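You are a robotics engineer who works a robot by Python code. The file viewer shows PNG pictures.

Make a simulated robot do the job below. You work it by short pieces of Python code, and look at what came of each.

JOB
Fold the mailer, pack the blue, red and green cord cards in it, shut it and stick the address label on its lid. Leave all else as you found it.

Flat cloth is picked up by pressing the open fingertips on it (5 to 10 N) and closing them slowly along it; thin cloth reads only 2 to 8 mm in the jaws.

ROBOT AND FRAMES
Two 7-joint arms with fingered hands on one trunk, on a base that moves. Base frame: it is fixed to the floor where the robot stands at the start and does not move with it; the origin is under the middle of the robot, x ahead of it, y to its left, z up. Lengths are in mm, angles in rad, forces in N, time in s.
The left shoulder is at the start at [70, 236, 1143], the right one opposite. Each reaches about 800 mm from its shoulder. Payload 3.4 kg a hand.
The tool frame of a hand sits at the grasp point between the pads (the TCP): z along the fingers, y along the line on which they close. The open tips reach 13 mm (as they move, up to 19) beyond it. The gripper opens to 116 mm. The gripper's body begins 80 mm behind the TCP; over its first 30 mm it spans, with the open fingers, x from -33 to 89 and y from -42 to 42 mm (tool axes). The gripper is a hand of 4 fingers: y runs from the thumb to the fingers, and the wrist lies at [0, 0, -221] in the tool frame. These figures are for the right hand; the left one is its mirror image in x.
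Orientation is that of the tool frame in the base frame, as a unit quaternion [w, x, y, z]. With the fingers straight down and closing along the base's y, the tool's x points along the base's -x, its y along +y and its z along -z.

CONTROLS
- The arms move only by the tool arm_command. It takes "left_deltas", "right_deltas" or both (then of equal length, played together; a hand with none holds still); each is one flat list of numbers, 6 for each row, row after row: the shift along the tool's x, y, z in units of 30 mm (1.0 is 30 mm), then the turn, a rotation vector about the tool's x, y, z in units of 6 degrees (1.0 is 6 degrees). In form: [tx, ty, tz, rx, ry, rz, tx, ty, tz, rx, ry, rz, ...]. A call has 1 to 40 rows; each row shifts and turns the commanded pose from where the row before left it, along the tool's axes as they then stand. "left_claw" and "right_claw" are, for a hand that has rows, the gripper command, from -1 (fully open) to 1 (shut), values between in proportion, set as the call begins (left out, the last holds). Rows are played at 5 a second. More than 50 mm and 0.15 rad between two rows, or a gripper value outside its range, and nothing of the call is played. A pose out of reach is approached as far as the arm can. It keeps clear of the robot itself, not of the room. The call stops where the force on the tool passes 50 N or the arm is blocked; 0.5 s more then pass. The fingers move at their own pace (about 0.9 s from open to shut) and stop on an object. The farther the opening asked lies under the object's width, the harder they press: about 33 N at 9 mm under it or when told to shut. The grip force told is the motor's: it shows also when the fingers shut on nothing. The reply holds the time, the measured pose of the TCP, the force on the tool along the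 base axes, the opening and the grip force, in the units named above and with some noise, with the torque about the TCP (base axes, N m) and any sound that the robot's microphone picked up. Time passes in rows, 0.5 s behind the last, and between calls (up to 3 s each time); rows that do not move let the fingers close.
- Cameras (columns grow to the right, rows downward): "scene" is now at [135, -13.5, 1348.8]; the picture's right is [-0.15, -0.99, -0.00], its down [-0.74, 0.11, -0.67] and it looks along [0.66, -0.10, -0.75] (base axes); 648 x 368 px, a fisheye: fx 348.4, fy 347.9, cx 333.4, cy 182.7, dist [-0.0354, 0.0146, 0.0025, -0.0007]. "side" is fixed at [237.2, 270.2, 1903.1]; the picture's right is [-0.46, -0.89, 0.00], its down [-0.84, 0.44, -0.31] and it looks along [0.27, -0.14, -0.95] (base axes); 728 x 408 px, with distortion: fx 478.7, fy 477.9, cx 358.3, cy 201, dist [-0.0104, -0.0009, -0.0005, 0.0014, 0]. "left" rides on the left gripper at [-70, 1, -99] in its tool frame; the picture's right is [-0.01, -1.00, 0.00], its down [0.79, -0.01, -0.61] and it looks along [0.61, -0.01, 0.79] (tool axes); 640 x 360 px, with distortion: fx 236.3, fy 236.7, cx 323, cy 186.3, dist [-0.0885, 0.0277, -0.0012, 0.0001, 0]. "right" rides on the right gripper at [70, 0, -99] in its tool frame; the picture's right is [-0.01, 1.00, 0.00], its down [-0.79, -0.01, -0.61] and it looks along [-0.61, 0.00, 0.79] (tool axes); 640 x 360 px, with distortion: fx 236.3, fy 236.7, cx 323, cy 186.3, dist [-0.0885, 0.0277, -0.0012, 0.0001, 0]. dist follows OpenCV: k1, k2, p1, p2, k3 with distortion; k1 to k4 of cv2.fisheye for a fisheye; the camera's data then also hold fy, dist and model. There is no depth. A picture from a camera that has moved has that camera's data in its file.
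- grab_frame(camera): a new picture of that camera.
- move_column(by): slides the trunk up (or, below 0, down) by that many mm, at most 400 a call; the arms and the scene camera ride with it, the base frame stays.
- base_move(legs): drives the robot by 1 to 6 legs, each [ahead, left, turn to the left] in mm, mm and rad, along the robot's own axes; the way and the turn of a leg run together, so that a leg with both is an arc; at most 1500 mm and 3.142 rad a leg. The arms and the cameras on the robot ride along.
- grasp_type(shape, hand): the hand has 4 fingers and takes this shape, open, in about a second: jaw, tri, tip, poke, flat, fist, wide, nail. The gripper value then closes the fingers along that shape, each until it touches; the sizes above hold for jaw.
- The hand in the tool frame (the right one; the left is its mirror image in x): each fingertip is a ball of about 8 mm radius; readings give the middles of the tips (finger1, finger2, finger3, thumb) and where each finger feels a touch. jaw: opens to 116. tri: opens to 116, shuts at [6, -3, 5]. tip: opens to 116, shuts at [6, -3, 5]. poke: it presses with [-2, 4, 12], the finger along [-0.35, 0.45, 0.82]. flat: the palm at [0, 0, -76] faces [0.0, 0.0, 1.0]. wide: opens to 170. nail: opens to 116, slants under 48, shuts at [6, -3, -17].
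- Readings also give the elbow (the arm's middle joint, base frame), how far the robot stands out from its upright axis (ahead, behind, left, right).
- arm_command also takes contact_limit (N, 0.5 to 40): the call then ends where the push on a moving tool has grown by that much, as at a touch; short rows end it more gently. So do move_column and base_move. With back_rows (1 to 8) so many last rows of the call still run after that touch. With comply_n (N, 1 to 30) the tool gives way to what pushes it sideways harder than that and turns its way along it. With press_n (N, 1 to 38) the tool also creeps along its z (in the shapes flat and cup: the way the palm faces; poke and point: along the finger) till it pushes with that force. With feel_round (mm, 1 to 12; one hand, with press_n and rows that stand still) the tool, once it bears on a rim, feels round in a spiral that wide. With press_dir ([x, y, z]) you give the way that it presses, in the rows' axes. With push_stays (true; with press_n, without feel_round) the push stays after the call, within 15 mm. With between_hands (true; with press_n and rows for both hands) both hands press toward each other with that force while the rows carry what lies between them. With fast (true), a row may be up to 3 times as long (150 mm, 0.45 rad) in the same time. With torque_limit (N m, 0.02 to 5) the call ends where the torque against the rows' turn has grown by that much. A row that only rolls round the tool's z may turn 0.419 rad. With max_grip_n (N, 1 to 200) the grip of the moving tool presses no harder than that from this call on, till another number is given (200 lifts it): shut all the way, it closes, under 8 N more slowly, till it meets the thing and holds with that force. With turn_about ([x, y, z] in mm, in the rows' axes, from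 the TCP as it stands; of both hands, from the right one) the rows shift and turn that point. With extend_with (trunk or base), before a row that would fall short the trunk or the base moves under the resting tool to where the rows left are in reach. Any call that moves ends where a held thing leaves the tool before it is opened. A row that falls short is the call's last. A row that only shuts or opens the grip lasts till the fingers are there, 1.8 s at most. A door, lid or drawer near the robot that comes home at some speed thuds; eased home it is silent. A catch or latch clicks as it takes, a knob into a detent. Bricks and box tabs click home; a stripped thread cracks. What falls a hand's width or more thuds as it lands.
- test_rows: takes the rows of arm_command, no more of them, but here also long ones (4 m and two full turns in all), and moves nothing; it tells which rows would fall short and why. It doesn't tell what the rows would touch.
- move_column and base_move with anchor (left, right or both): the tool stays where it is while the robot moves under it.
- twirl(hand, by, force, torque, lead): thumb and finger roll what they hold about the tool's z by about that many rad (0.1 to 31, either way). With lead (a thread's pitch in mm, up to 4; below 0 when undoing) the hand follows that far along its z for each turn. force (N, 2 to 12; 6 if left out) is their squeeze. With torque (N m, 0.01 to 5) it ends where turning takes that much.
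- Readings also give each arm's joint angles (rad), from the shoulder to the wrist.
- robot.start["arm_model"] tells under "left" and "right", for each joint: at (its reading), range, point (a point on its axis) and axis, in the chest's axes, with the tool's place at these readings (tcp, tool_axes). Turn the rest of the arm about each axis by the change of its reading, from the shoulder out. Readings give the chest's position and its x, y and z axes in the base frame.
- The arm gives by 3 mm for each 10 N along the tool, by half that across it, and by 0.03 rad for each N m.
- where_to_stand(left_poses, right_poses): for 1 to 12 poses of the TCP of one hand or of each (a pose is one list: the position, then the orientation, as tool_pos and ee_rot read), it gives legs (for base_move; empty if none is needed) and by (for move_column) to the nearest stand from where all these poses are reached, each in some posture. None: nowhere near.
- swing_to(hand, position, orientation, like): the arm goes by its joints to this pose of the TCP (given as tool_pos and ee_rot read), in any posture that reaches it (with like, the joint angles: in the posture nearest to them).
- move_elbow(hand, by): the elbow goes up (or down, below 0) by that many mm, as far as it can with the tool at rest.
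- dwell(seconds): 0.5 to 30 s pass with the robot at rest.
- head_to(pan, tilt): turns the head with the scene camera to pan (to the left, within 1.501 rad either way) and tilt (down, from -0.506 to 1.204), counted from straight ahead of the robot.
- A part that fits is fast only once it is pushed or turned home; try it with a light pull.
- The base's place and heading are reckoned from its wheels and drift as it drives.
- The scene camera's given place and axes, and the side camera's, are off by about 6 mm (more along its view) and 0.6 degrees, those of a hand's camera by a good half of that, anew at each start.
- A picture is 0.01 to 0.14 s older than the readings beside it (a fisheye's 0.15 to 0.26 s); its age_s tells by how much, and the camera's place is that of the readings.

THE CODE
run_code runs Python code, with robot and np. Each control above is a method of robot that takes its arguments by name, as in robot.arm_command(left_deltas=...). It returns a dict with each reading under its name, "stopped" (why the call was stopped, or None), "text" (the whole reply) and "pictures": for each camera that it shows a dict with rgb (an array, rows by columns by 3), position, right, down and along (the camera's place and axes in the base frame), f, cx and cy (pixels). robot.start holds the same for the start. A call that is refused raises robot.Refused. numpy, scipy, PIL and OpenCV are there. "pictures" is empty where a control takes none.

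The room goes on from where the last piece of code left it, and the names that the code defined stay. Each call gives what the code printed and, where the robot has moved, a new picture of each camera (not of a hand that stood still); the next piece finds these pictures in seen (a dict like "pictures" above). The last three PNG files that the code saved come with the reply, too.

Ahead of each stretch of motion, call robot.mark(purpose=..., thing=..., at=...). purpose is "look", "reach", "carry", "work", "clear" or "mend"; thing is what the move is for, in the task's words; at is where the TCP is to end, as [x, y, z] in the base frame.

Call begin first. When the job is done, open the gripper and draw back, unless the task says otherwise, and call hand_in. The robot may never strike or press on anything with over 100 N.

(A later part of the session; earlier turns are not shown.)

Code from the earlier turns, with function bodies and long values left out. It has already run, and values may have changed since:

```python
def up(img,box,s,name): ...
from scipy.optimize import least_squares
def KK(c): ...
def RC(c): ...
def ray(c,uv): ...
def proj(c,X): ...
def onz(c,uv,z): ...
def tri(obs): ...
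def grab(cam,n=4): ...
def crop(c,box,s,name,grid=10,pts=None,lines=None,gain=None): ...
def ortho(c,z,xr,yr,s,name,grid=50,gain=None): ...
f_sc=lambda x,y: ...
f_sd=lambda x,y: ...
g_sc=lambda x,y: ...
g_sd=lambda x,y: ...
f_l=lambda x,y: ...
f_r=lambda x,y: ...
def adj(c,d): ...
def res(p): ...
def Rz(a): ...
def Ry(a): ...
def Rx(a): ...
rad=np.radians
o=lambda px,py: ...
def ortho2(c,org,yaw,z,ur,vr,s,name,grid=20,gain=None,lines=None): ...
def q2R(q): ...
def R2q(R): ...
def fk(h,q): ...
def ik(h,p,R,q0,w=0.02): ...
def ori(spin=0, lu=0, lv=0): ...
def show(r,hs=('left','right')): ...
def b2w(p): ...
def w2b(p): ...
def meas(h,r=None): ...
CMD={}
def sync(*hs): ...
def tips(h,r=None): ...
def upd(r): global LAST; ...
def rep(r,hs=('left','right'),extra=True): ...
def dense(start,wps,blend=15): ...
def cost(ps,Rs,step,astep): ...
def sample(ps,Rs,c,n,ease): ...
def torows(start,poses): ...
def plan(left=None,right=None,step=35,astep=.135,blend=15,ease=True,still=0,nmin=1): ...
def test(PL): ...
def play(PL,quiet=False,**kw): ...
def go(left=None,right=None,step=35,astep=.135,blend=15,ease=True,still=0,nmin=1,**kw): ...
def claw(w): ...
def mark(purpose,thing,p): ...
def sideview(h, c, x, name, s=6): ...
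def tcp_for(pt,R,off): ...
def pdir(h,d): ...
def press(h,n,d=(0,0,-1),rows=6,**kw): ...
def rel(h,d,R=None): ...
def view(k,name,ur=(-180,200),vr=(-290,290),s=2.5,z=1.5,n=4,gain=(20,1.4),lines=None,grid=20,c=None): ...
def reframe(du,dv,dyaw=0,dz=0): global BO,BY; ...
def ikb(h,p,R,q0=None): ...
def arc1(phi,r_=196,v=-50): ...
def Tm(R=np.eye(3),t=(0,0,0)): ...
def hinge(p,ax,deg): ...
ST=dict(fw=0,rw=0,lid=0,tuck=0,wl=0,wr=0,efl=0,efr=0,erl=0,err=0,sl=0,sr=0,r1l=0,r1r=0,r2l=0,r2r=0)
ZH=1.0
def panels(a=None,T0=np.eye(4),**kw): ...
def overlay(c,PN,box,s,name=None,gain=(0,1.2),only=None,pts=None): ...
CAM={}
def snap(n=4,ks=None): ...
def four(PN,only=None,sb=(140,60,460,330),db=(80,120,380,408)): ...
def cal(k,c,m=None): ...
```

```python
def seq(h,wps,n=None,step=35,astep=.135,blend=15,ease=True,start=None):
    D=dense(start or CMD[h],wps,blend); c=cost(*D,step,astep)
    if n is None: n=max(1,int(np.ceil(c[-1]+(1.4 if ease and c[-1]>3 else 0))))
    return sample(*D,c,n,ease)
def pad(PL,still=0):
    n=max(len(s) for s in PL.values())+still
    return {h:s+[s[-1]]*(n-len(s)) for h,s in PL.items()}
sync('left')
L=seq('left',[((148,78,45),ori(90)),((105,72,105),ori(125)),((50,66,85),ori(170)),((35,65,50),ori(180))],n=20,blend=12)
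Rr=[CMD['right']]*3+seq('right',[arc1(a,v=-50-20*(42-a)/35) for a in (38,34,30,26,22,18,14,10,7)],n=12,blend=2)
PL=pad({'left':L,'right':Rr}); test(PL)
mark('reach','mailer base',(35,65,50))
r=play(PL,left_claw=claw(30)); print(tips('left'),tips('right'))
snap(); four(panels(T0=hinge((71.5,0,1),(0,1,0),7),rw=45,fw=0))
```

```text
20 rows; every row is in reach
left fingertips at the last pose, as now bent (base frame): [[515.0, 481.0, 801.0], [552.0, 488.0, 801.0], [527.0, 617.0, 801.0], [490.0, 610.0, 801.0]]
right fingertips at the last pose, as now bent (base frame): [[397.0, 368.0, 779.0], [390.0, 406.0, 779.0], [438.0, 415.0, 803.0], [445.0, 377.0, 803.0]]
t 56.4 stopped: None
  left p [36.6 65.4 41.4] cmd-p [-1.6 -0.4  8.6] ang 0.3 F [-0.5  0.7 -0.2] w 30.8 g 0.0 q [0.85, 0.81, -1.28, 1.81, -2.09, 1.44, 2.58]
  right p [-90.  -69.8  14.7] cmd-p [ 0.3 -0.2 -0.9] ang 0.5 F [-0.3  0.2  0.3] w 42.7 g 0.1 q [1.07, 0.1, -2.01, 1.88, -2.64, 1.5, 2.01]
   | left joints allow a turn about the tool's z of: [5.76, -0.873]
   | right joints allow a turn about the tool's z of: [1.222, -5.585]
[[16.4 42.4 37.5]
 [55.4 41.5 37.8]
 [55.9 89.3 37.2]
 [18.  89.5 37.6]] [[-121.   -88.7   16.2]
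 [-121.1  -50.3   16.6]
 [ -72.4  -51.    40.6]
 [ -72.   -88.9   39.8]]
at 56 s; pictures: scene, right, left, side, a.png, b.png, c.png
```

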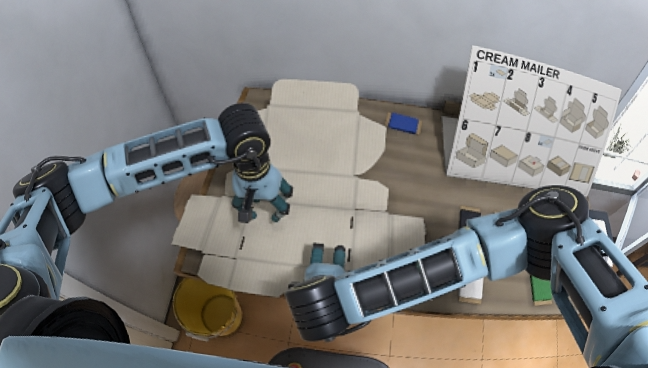

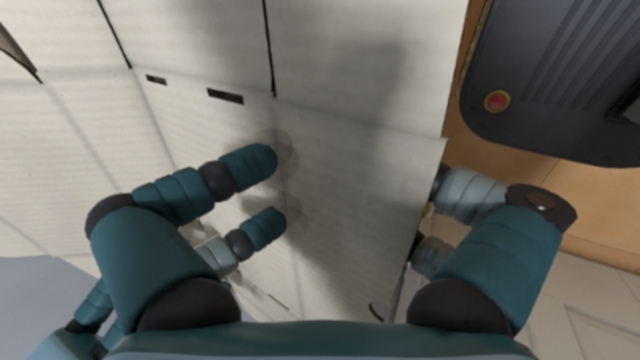

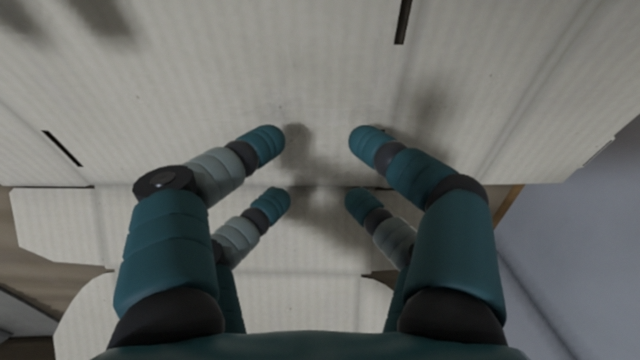

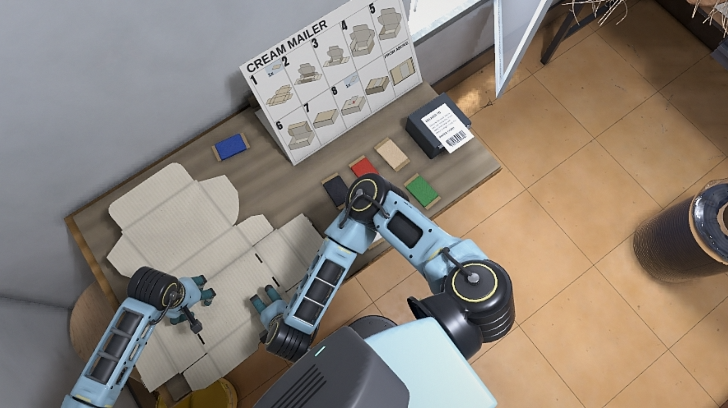

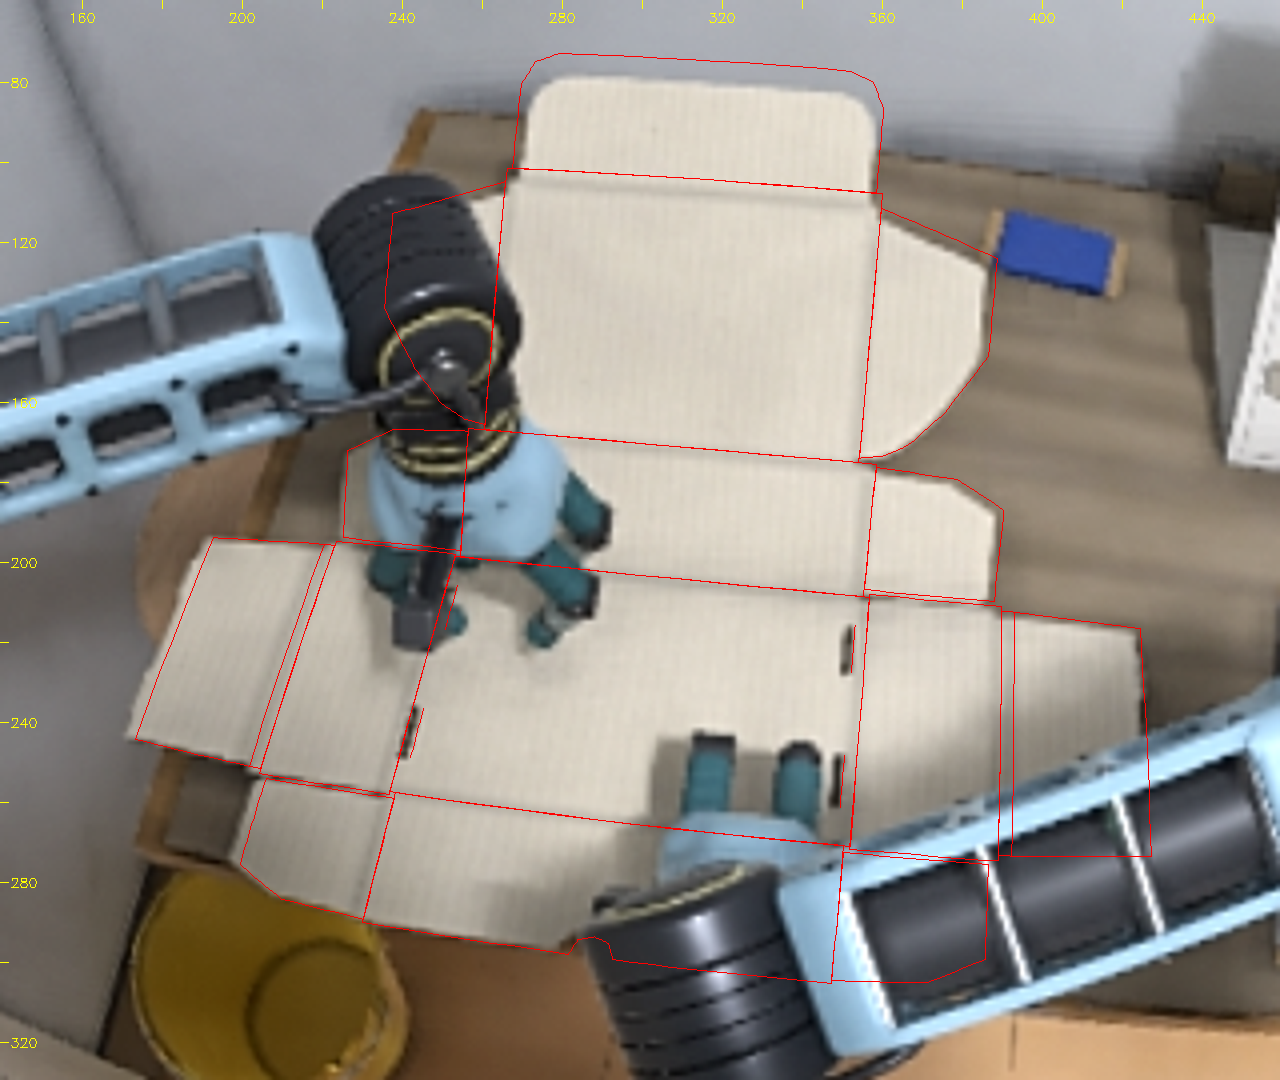

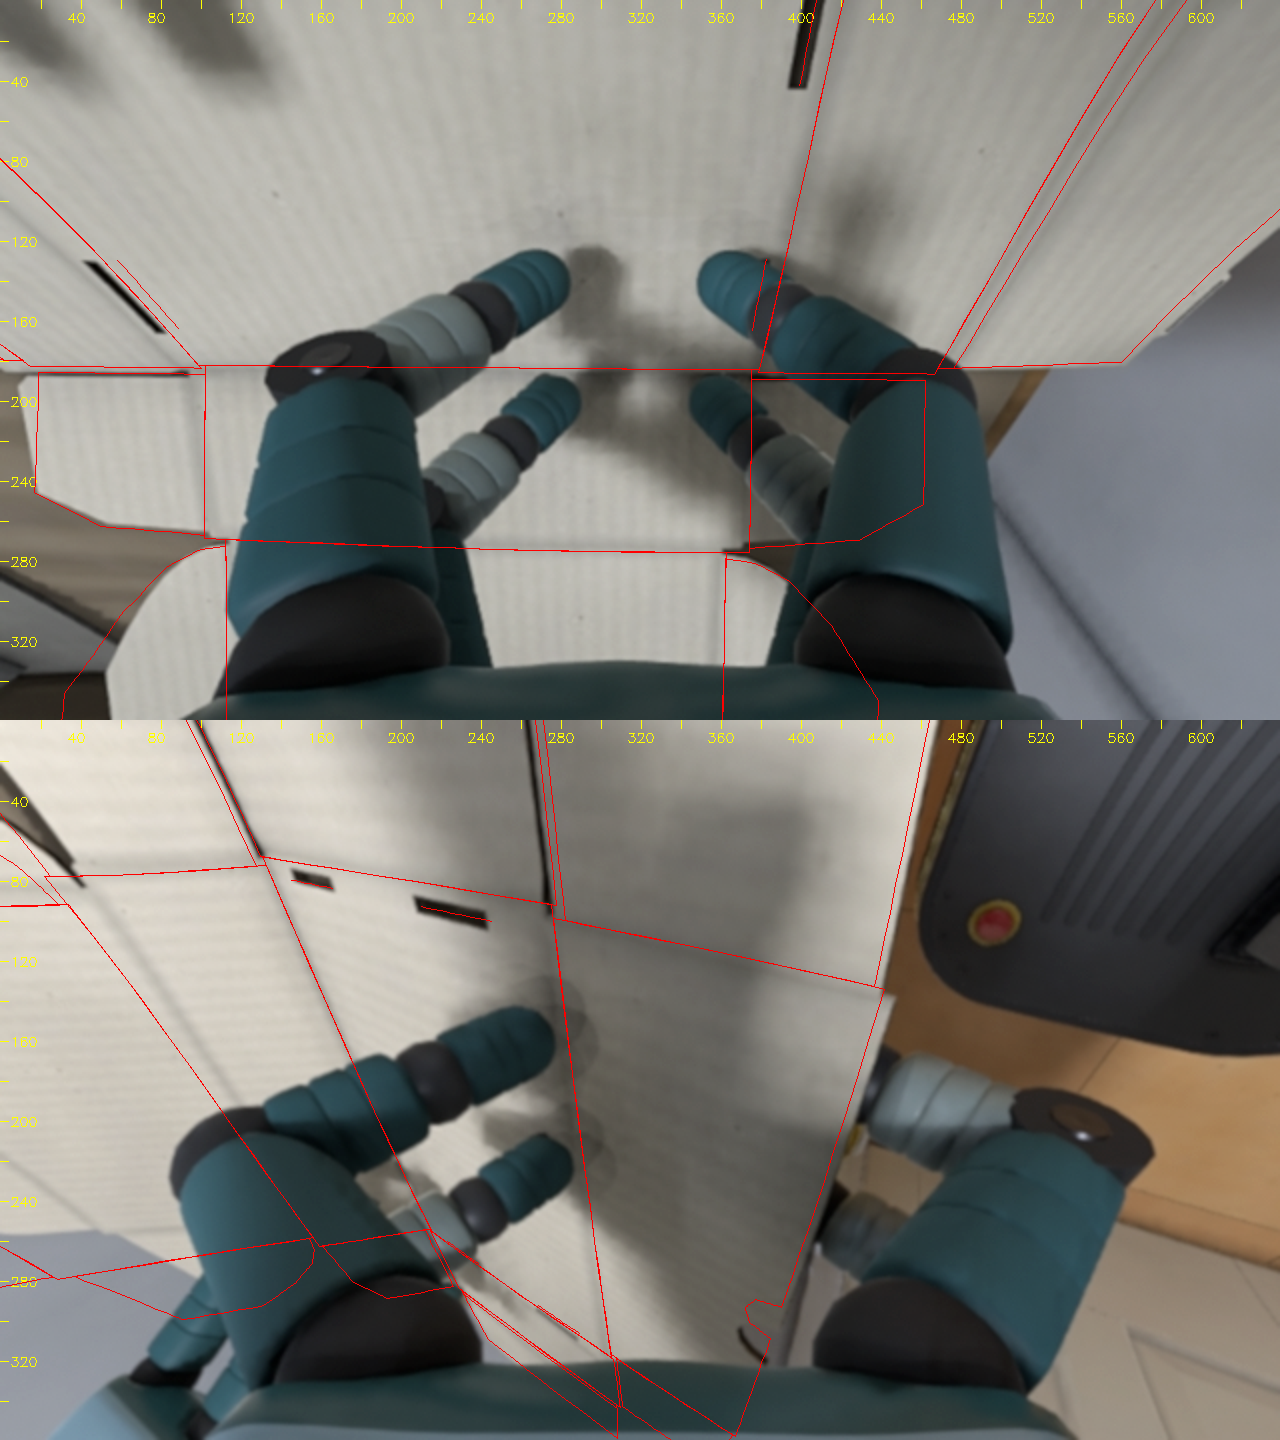

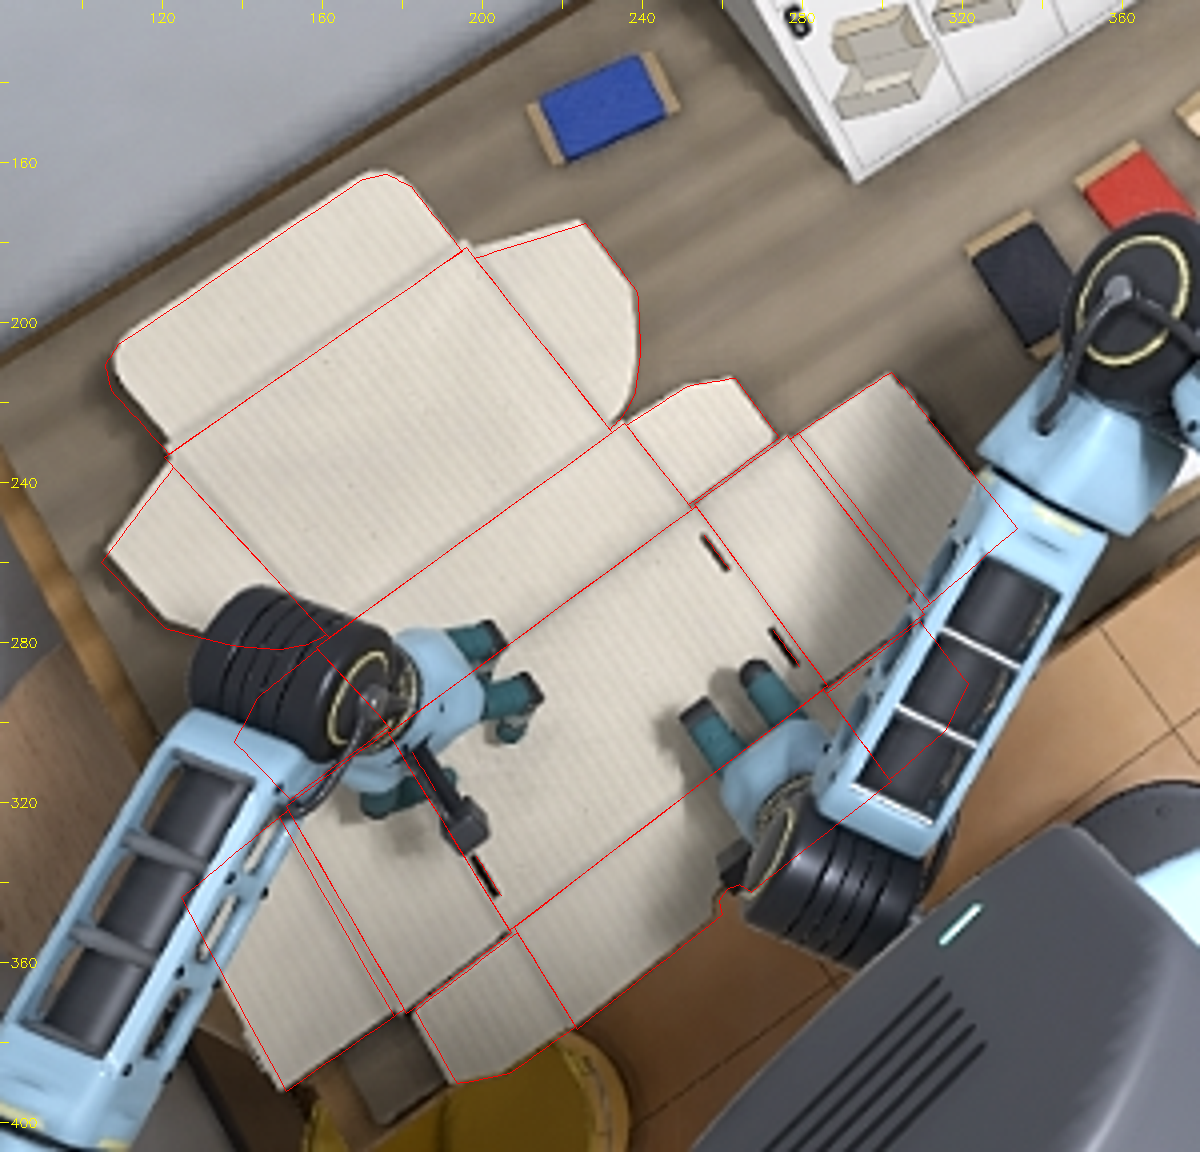

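```python
sync('left')
mark('work','mailer front wall',(5,-70,15))
r=go(left=[((34,65,19),ori(180))],step=8,quiet=True)
r=press('left',18,rows=6,push_stays=True); print(tips('left'))
OFFN=(0,29,-17)
def arc2(psi,r_=53,v=-70):
    a=rad(psi); c=np.array([-71.5-r_*np.cos(a)-9*np.sin(a),v,1+r_*np.sin(a)-9*np.cos(a)])
    R=ori(90,np.interp(psi,[27,100],[-26,0]),0); return (tcp_for(c,R,OFFN),R)
r=go(right=[arc2(a) for a in range(35,131,5)],step=10,blend=2,still=5); print(tips('right'))
snap(); four(panels(rw=41,fw=130))
```

```text
t 59.1 stopped: None
  left p [33.3 67.2 18.1] cmd-p [ 0.7 -2.2  0.9] ang 0.6 F [-1.2 -0.3 15.3] w 30.3 g 0.1 q [0.82, 0.78, -1.3, 1.75, -2.13, 1.39, 2.57]
   | left_mean force: [-1.14, 0.08, 12.89]
   | left_still pressing with: 18
   | left_touch: [[-23.1, 24.4, 13.1], -, -, [-23.0, -25.3, 13.5]]
   | right_mean force: [0.28, 0.23, -3.85]
   | right_touch: [[17.7, 34.7, -33.9], [-19.2, 36.2, -34.1], -, -]
   | left joints allow a turn about the tool's z of: [5.76, -0.873]
[[15.  44.7 15. ]
 [52.4 43.4 14.5]
 [52.5 91.2 13.8]
 [15.3 89.9 13.1]]
t 62.4 stopped: None
  right p [-16.4 -70.2  31.4] cmd-p [ 1.   0.2 -1. ] ang 0.4 F [-3.1  1.3  2. ] w 43.3 g 0.1 q [1.13, 0.13, -1.71, 1.5, -2.0, 1.35, 1.4]
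   | left_mean force: [2.9, -1.12, 18.0]
   | left_still pressing with: 18
   | left_touch: [[-20.3, 26.6, 13.4], -, [17.4, -24.9, 14.1], [-21.0, -25.2, 14.4]]
   | right_mean force: [-3.84, 1.15, 2.02]
   | right_touch: [-, [-20.0, 21.6, -11.8], -, -]
   | right joints allow a turn about the tool's z of: [2.094, -4.363]
[[-44.4 -89.4  44.9]
 [-42.9 -50.9  46. ]
 [ 10.6 -51.5  47.4]
 [ 10.7 -89.4  46.1]]
at 62 s; pictures: scene, right, left, side, a.png, b.png, c.png
```

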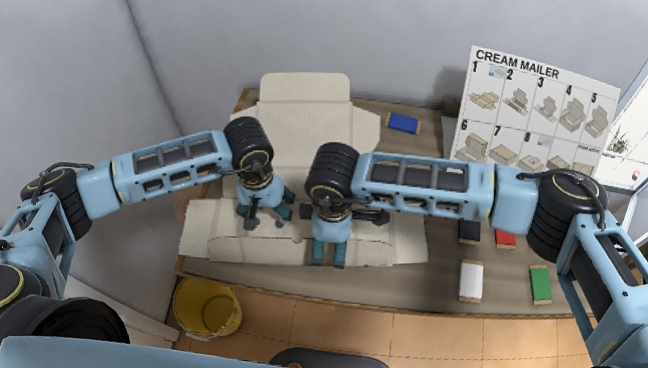

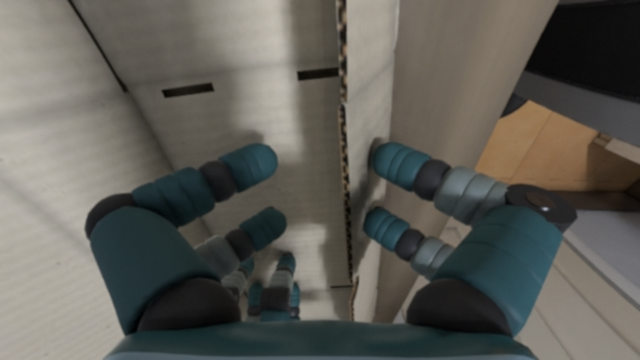

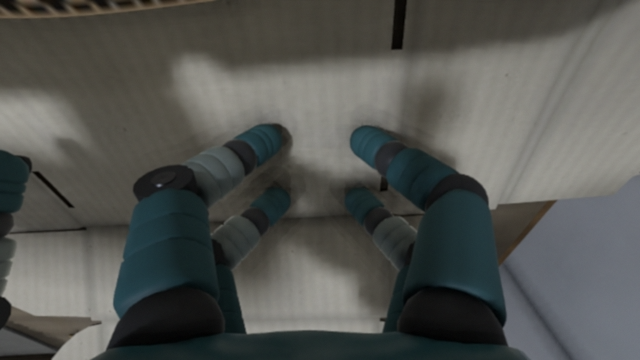

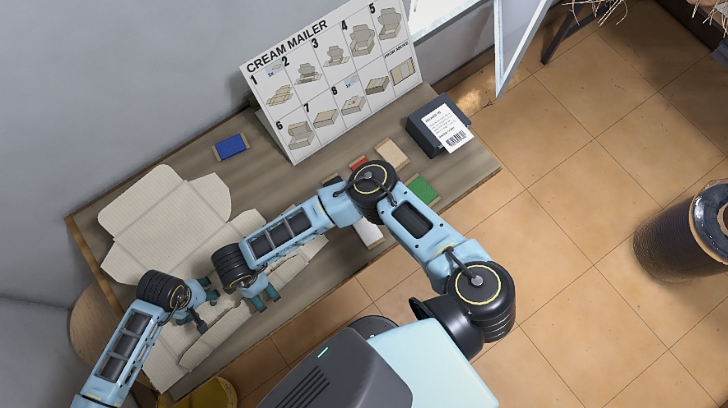

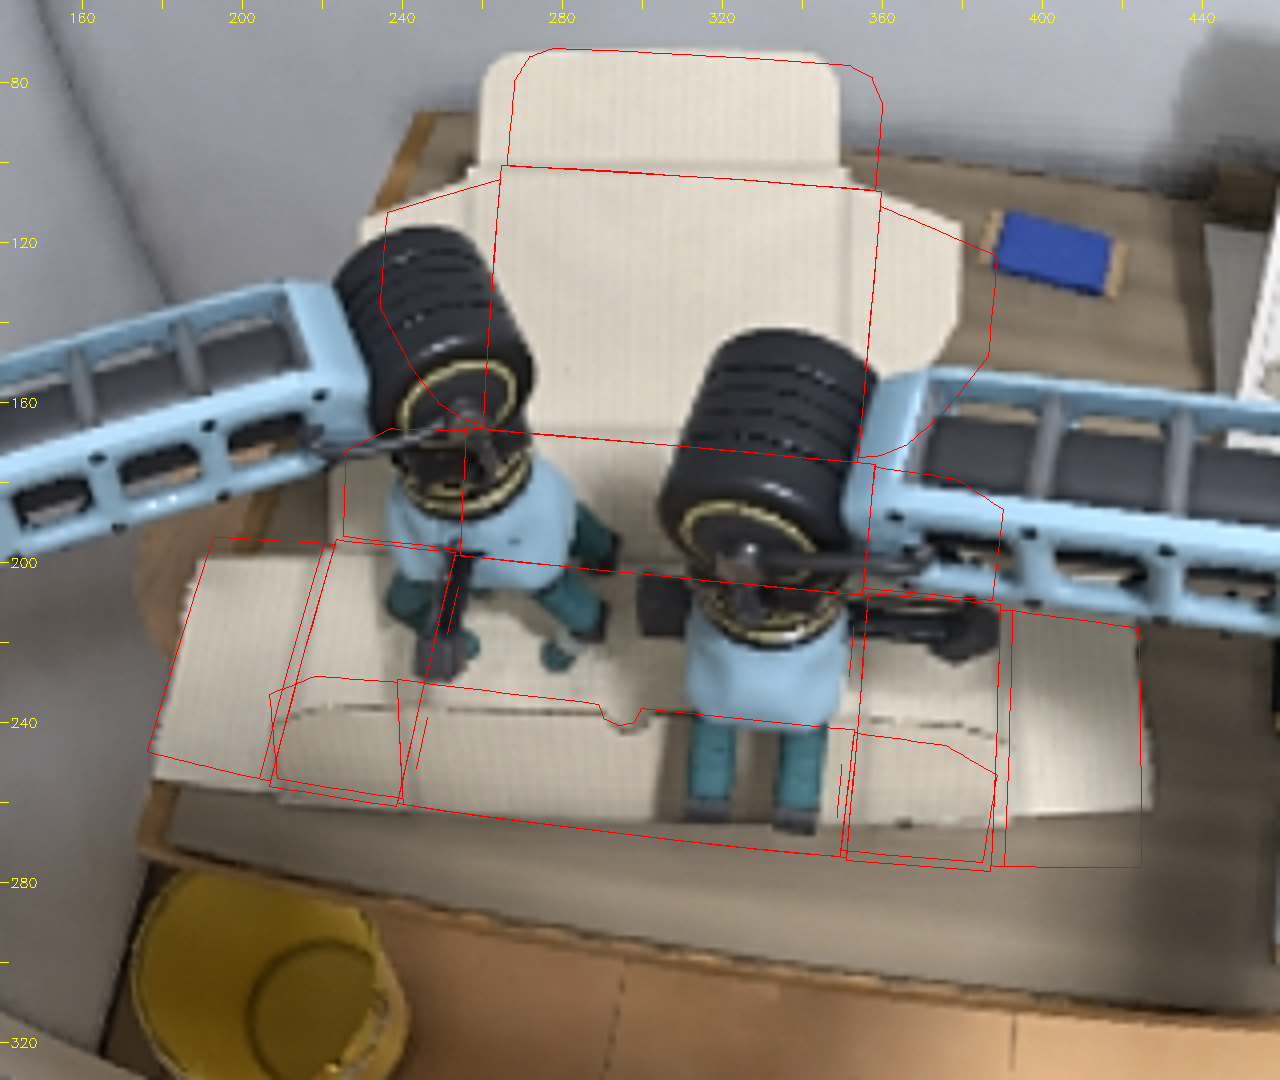

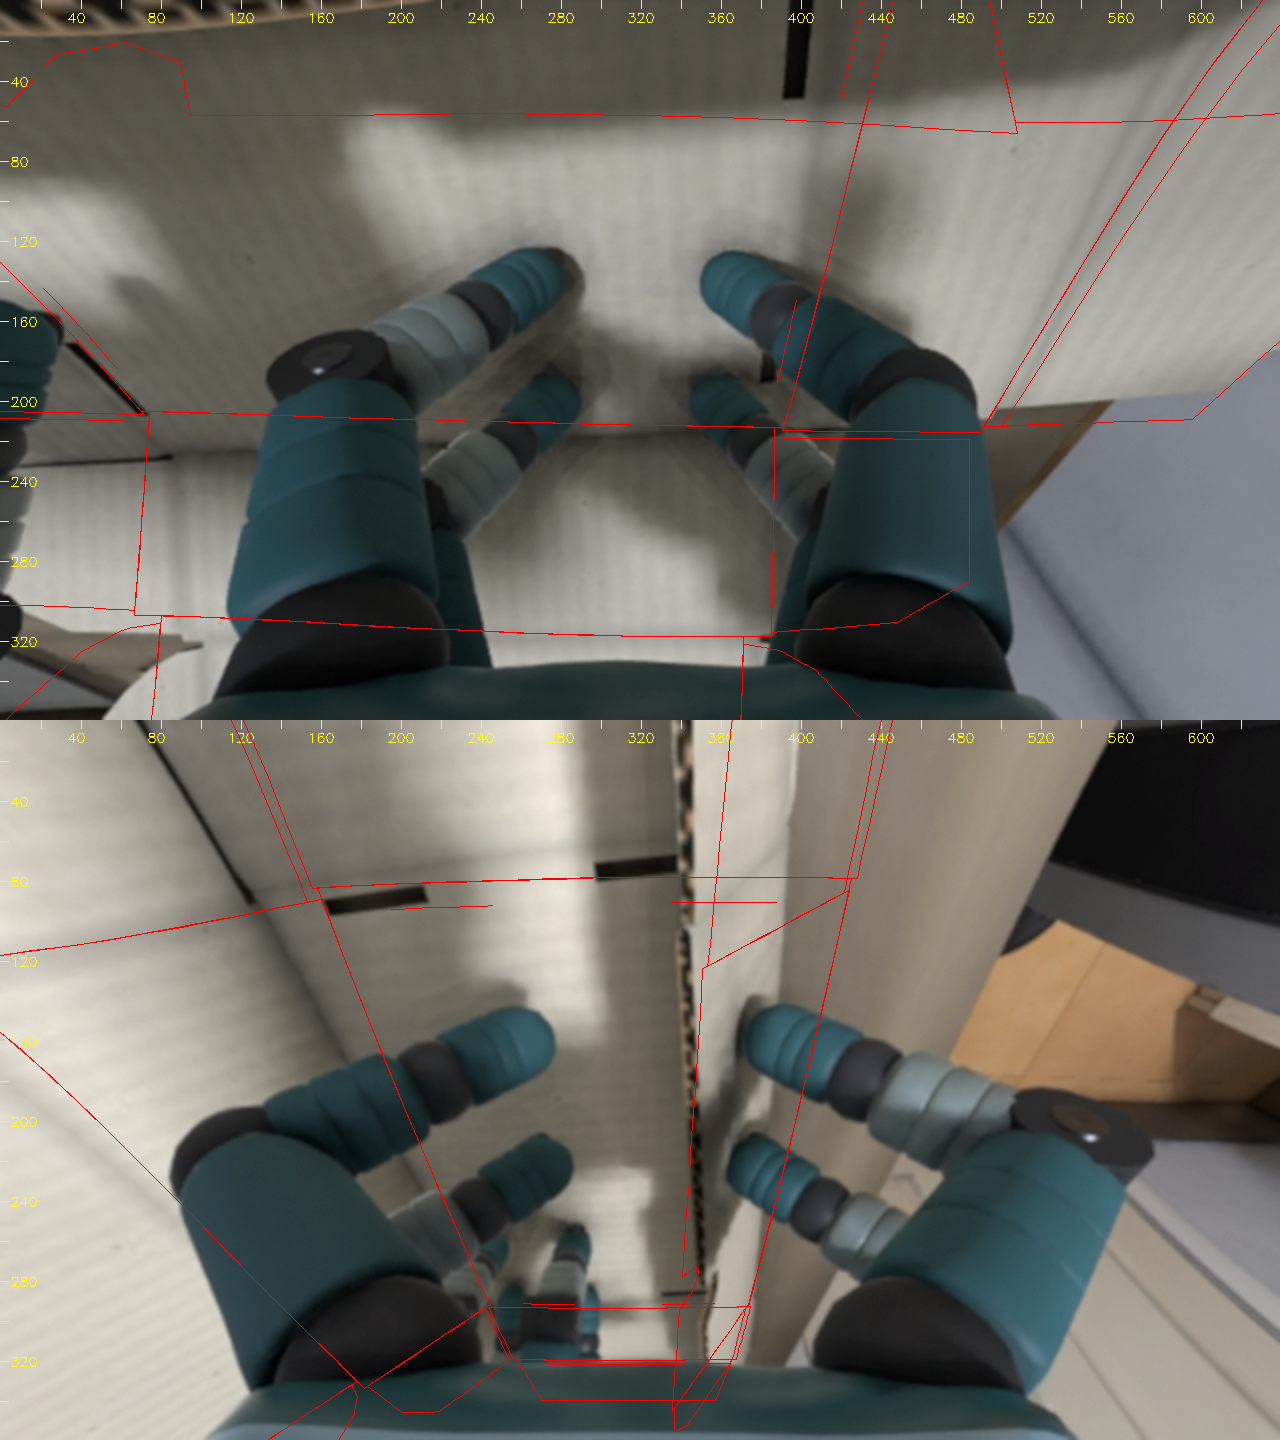

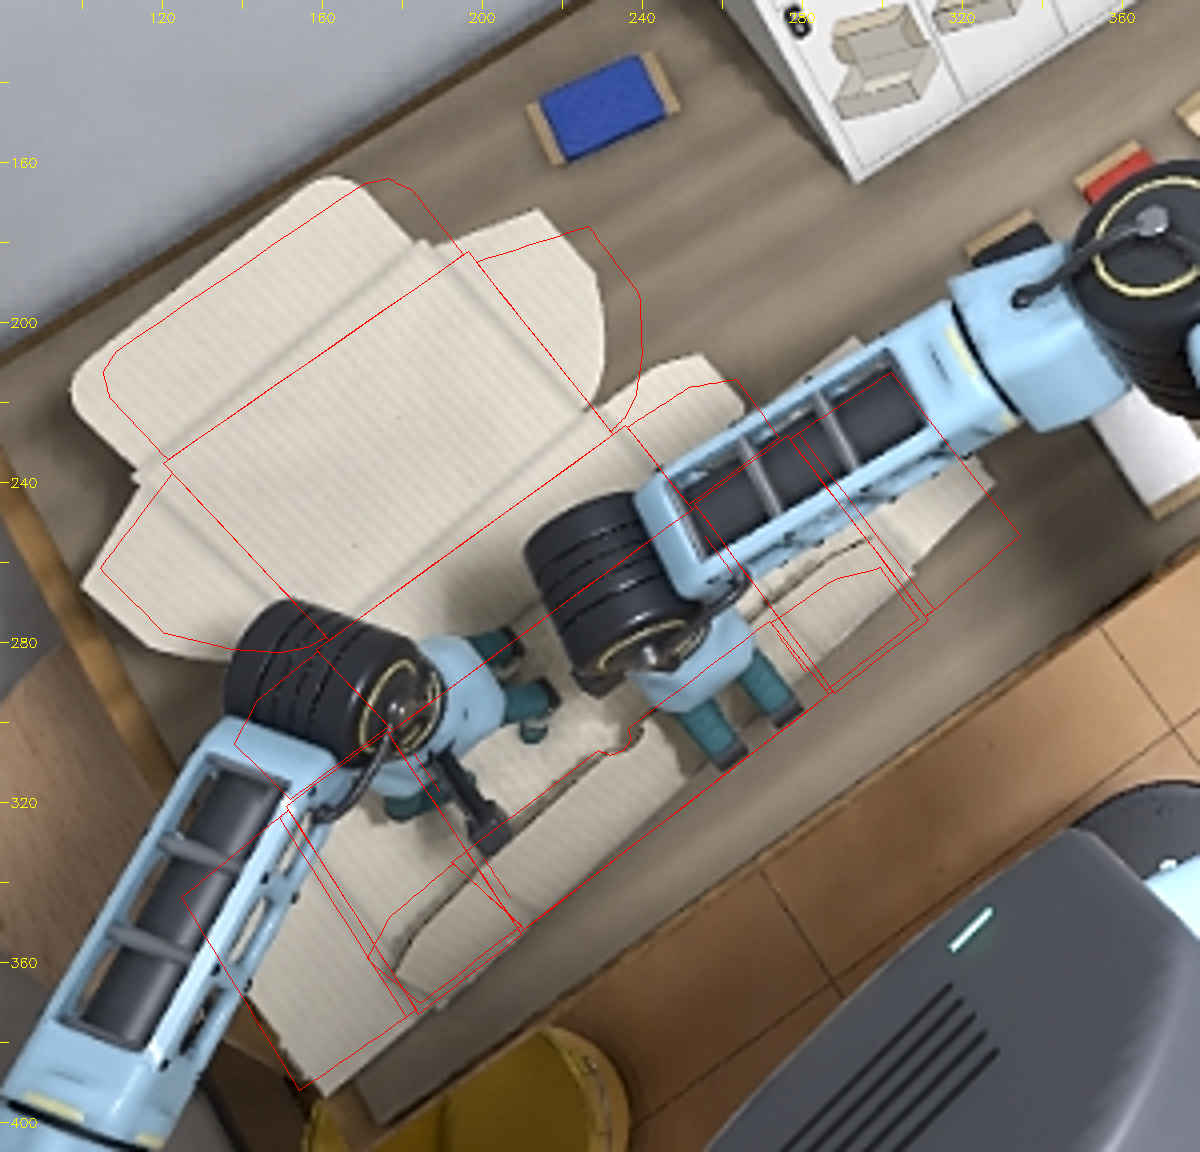

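```python
def xforms(a,T0=np.eye(4)):
    H=lambda u,v,ax,d:hinge((u,v,ZH),ax,d); X={'base':T0}
    X['fw']=T0@H(-71.5,0,(0,1,0),a['fw']); X['rw']=T0@H(71.5,0,(0,-1,0),a['rw']); X['lid']=X['rw']@H(140.5,0,(0,-1,0),a['lid']); X['tuck']=X['lid']@H(279.5,0,(0,-1,0),a['tuck'])
    for s,n in((1,'l'),(-1,'r')):
        X['w'+n]=X['lid']@H(0,s*98.5,(s,0,0),a['w'+n]); X['er'+n]=X['rw']@H(0,s*107.5,(s,0,0),a['er'+n]); X['ef'+n]=X['fw']@H(0,s*107.5,(s,0,0),a['ef'+n])
        X['s'+n]=T0@H(0,s*110.5,(s,0,0),a['s'+n]); X['r1'+n]=X['s'+n]@H(0,s*180,(s,0,0),a['r1'+n]); X['r2'+n]=X['r1'+n]@H(0,s*186.5,(s,0,0),a['r2'+n])
    return X
def mpt(pn,u,v,h=0,a=None,T0=np.eye(4),**kw):
    a=dict(ST if a is None else a); a.update(kw); return (xforms(a,T0)[pn]@[u,v,ZH+h,1])[:3]
def fit(kp,free,pose=True,apply=True):
    # kp: (cam,(px,py),panel,u,v)
    def un(x):
        a=dict(ST); a.update(zip(free,x[3:])); return a,(Tm(Rz(rad(x[2])),(x[0],x[1],0)) if pose else np.eye(4))
    def f(x):
        a,T0=un(x); X=xforms(a,T0); r=[]
        for k,uv,pn,u,v in kp:
            P=b2w((X[pn]@[u,v,ZH,1])[:3]); c=CAM[k]; d=np.linalg.norm(P-c['position'])
            r+=list((proj(c,P)[0]-uv)*d/c['f']/(1+d/500))
        return np.r_[r,x[:3]*1e-3,(x[3:]-[ST[n] for n in free])*5e-3]
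    s=least_squares(f,np.r_[0,0,0,[ST[n] for n in free]],loss='soft_l1'); 
    print('pose',s.x[:3],dict(zip(free,s.x[3:].round(1).tolist())),'res',np.hypot(*s.fun[:2*len(kp)].reshape(-1,2).T))
    if apply:
        ST.update(zip(free,s.x[3:]))
        if pose: reframe(*s.x[:3])
    return s.x
A_=lambda x,y:('scene',(140+x/4-.5,60+y/4-.5)); L_=lambda x,y:('left',(x/2-.5,y/2-.5)); R_=lambda x,y:('right',(x/2-.5,(y-720)/2-.5)); C_=lambda x,y:('side',(80+x/4-.5,120+y/4-.5))
ST.update(rw=41,fw=115)
fit([(*R_(376,900),'base',38,-104.3),(*L_(794,98),'base',-23.5,104.3),(*L_(108,380),'base',38,-104.3),(*A_(1153,807),'r2r',-66,-254.5),(*A_(152,780),'r2l',-66,254.5),(*C_(995,483),'r2r',-66,-254.5),(*C_(853,338),'r2r',66,-254.5),(*C_(540,210),'wr',252,-160),(*C_(82,586),'wl',252,160),(*A_(962,223),'wr',252,-160),(*A_(628,732),'fw',-130.5,0),(*A_(1008,742),'efr',-123,-175.5),(*C_(700,354),'err',123,-175.5)],['rw','fw','lid'])
four(panels()); print(tips('right'),tips('left'))
```

```text
pose [ 9.1 -5.1  5.3] {'rw': 34.6, 'fw': 113.7, 'lid': 3.6} res [1.  2.  5.9 1.6 1.6 0.9 1.  0.3 0.6 0.7 1.7 2.4 0.5]
[[-61.  -79.   44.9]
 [-56.  -40.8  46. ]
 [ -2.8 -46.4  47.4]
 [ -6.2 -84.1  46.1]] [[10.1 44.8 11.1]
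 [47.7 41.7 13.1]
 [51.4 88.1 11.1]
 [15.1 91.5 11.2]]
at 62 s; pictures: a.png, b.png, c.png
```

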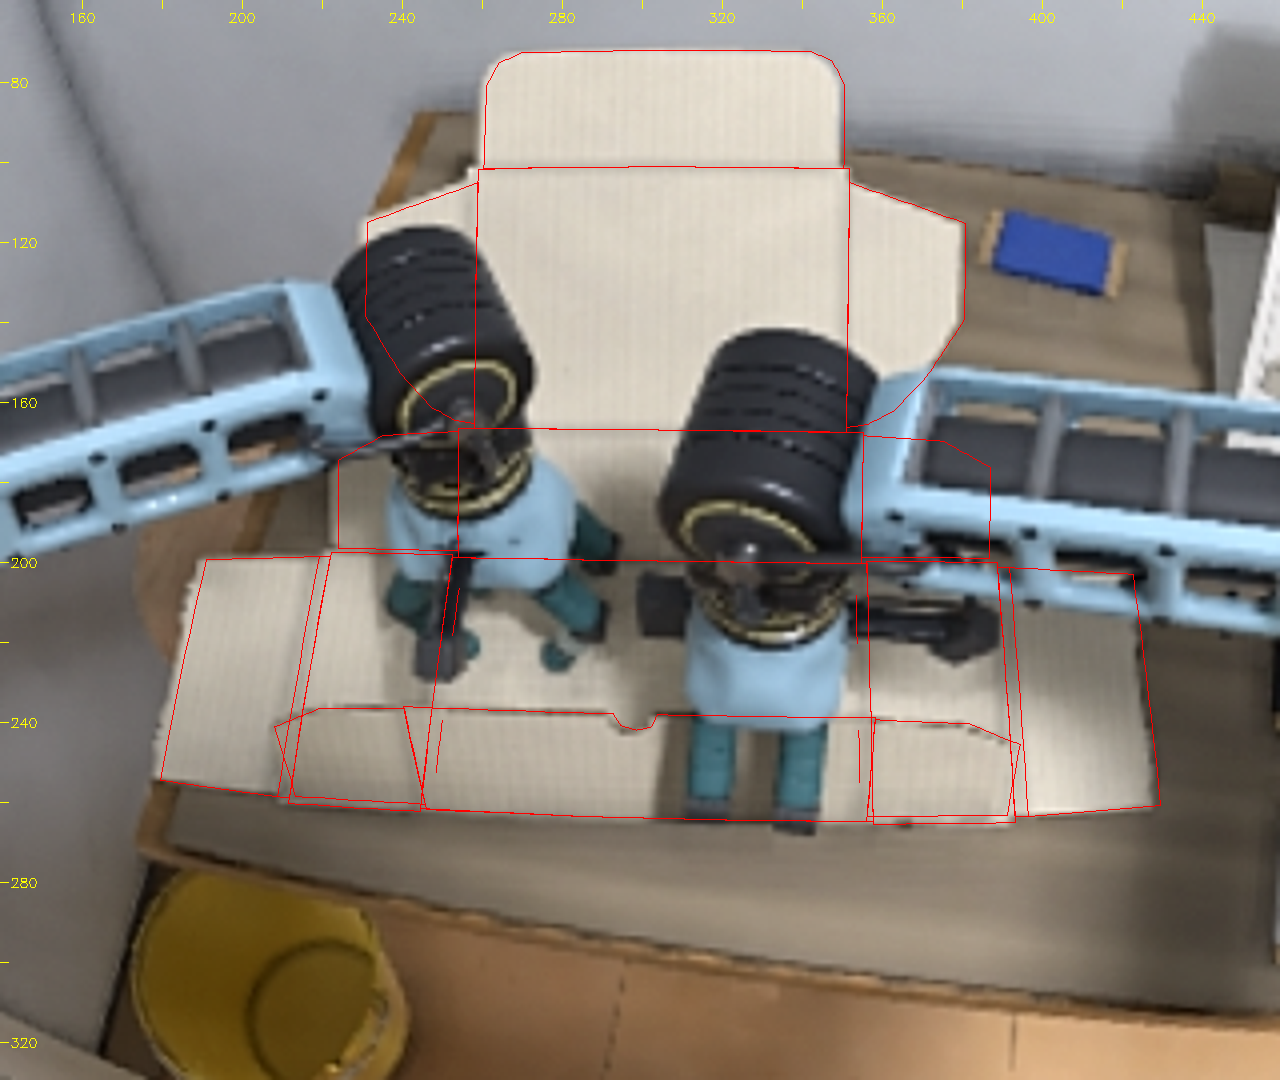

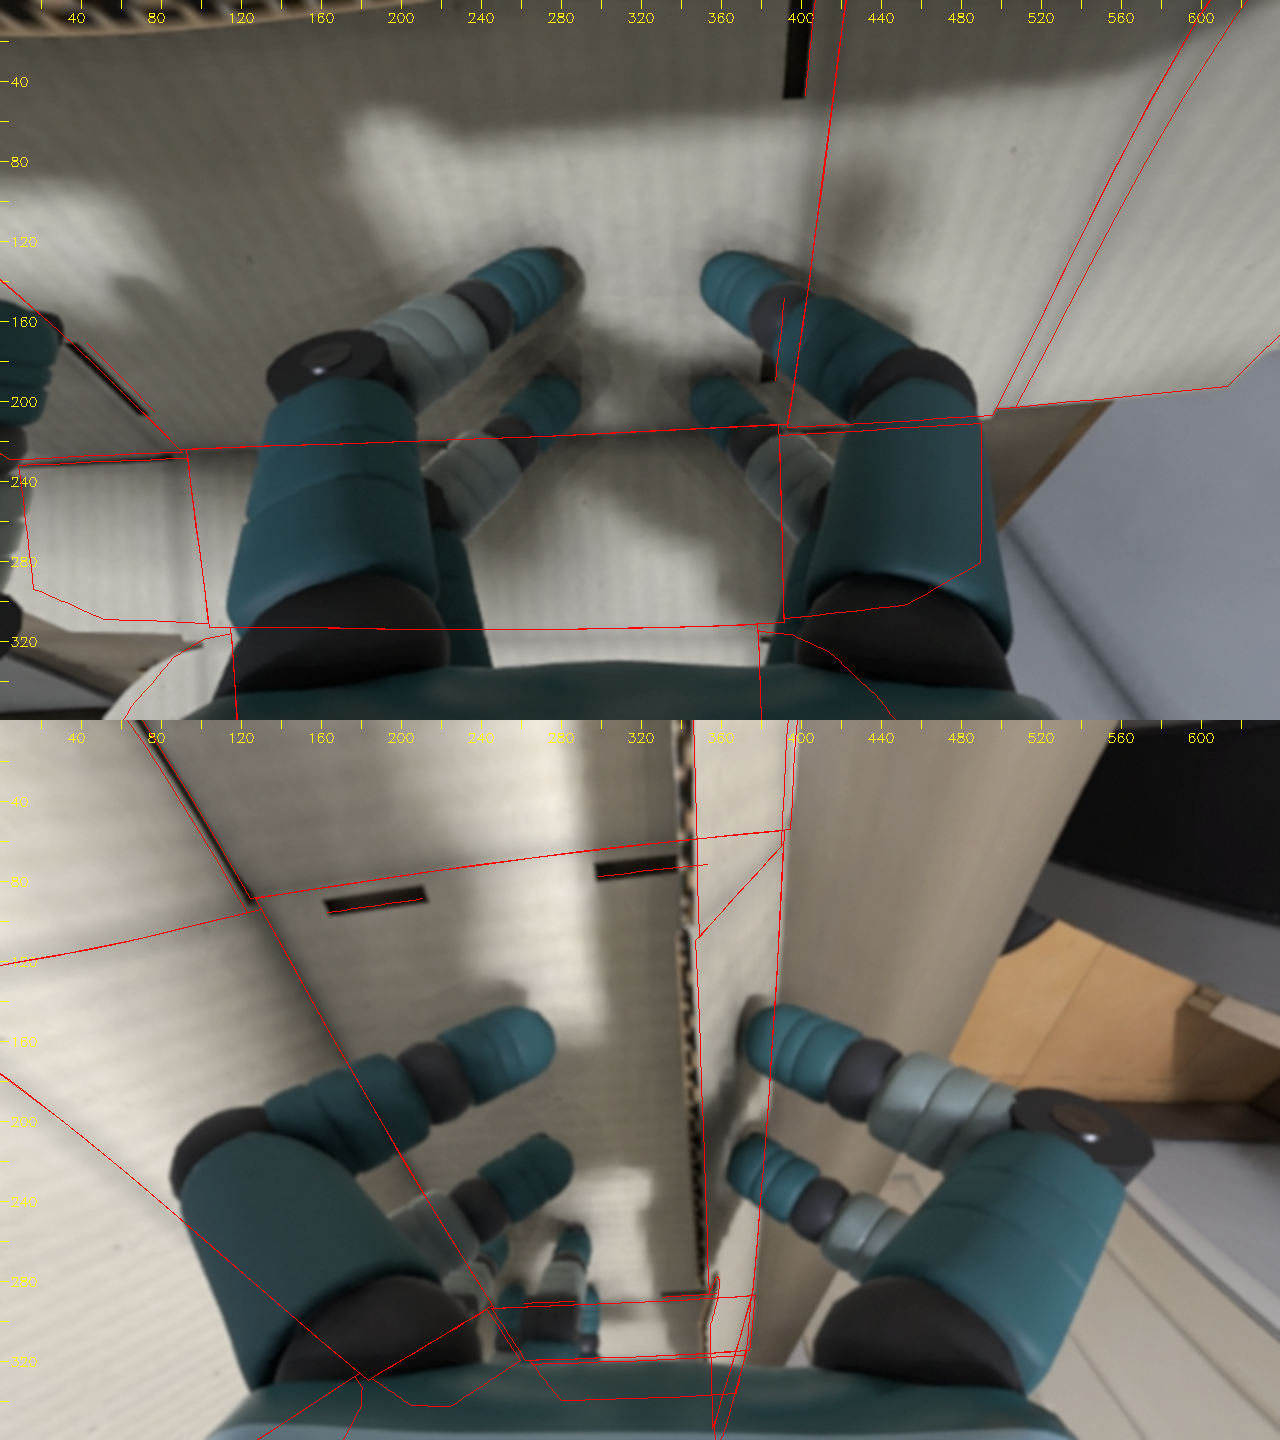

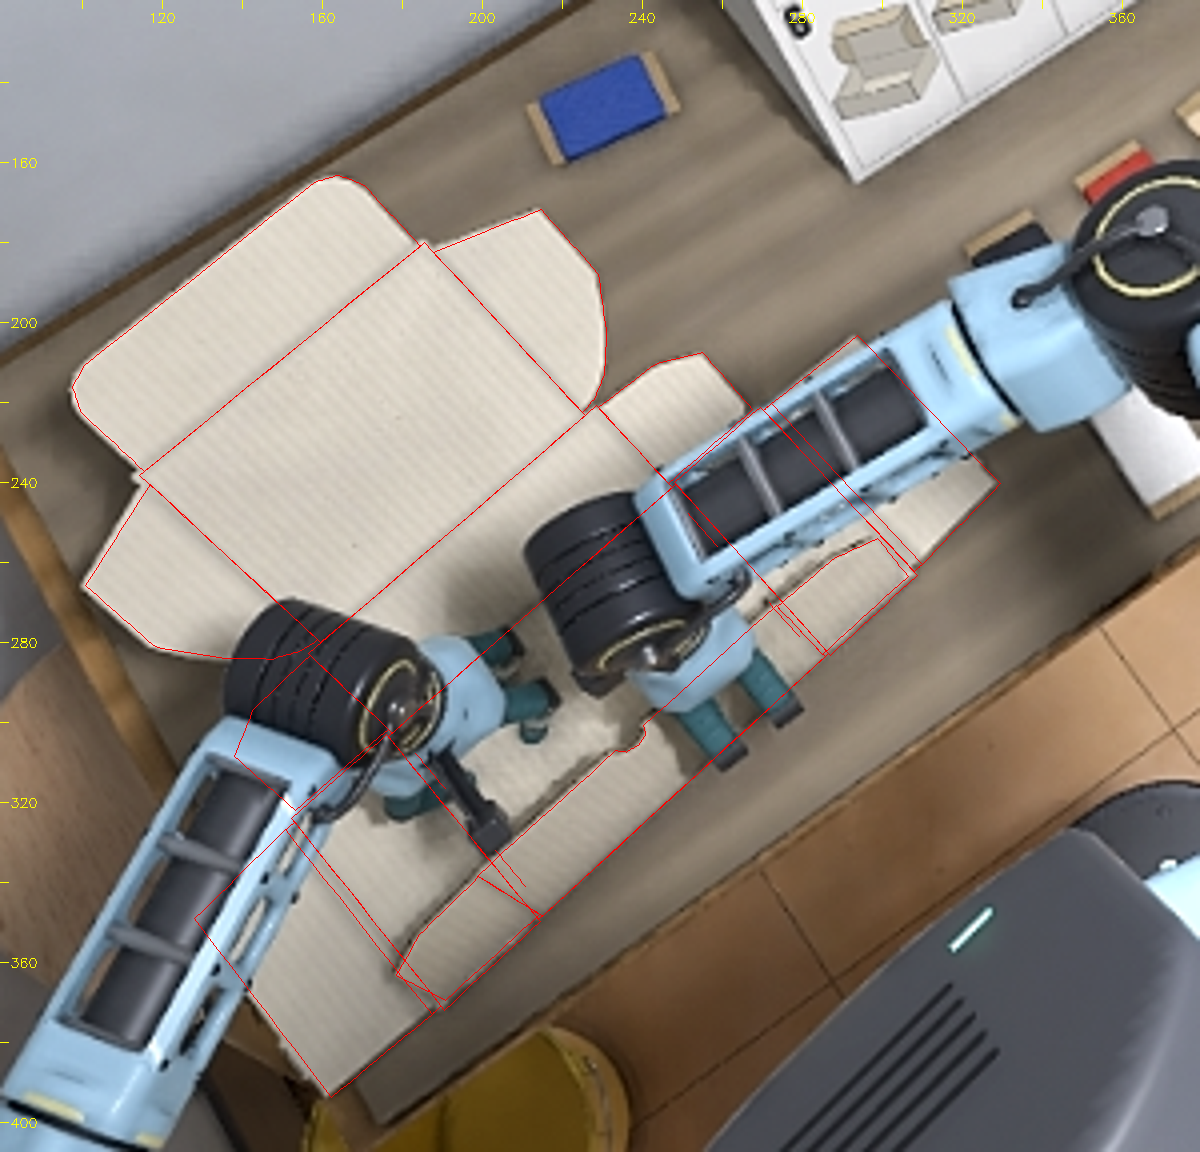

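```python
r=go(right=[arc2(a,54,-62) for a in range(120,161,5)],step=9,blend=2,still=6); print(tips('right'))
r=go(right=[arc2(a,56,-66) for a in range(150,89,-10)],step=14,blend=2,still=3); print(tips('right'))
snap(); four(panels(fw=95))
```

```text
t 65.6 stopped: None
  right p [  2.5 -61.9  20.3] cmd-p [ 2.6 -0.1 -9.4] ang 1.5 F [-7.3 -3.8 22.7] w 42.0 g 0.2 q [1.13, 0.07, -1.7, 1.29, -1.94, 1.3, 1.15]
   | left_mean force: [3.29, 3.93, 17.87]
   | left_still pressing with: 18
   | left_touch: [[-19.8, 24.1, 13.0], [17.1, 24.7, 13.5], -, [-21.0, -24.6, 14.4]]
   | right_mean force: [-8.7, -5.93, 19.9]
   | right_touch: [-, [-22.9, 25.7, -6.6], -, -]
   | right joints allow a turn about the tool's z of: [1.92, -4.189]
[[-23.9 -82.4  34.7]
 [-23.4 -43.8  37. ]
 [ 29.5 -43.1  36.1]
 [ 30.  -81.   34.4]]
t 68.9 stopped: None
  right p [-51.7 -66.7  41.1] cmd-p [1.2 0.7 0.7] ang 0.3 F [ 0.1  0.3 -0.2] w 43.6 g 0.1 q [1.17, 0.18, -1.76, 1.67, -2.06, 1.35, 1.44]
   | left_mean force: [-0.71, 0.5, 17.43]
   | left_still pressing with: 18
   | left_touch: [[-18.4, 24.3, 14.5], [19.9, 25.8, 13.4], -, [-17.8, -25.3, 13.4]]
   | right_mean force: [-0.23, 0.14, -0.12]
   | right joints allow a turn about the tool's z of: [2.094, -4.538]
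[[-80.  -85.6  53.2]
 [-80.2 -47.6  54.3]
 [-25.7 -48.   58.5]
 [-25.6 -85.9  57.4]]
at 69 s; pictures: scene, right, side, a.png, b.png, c.png
```

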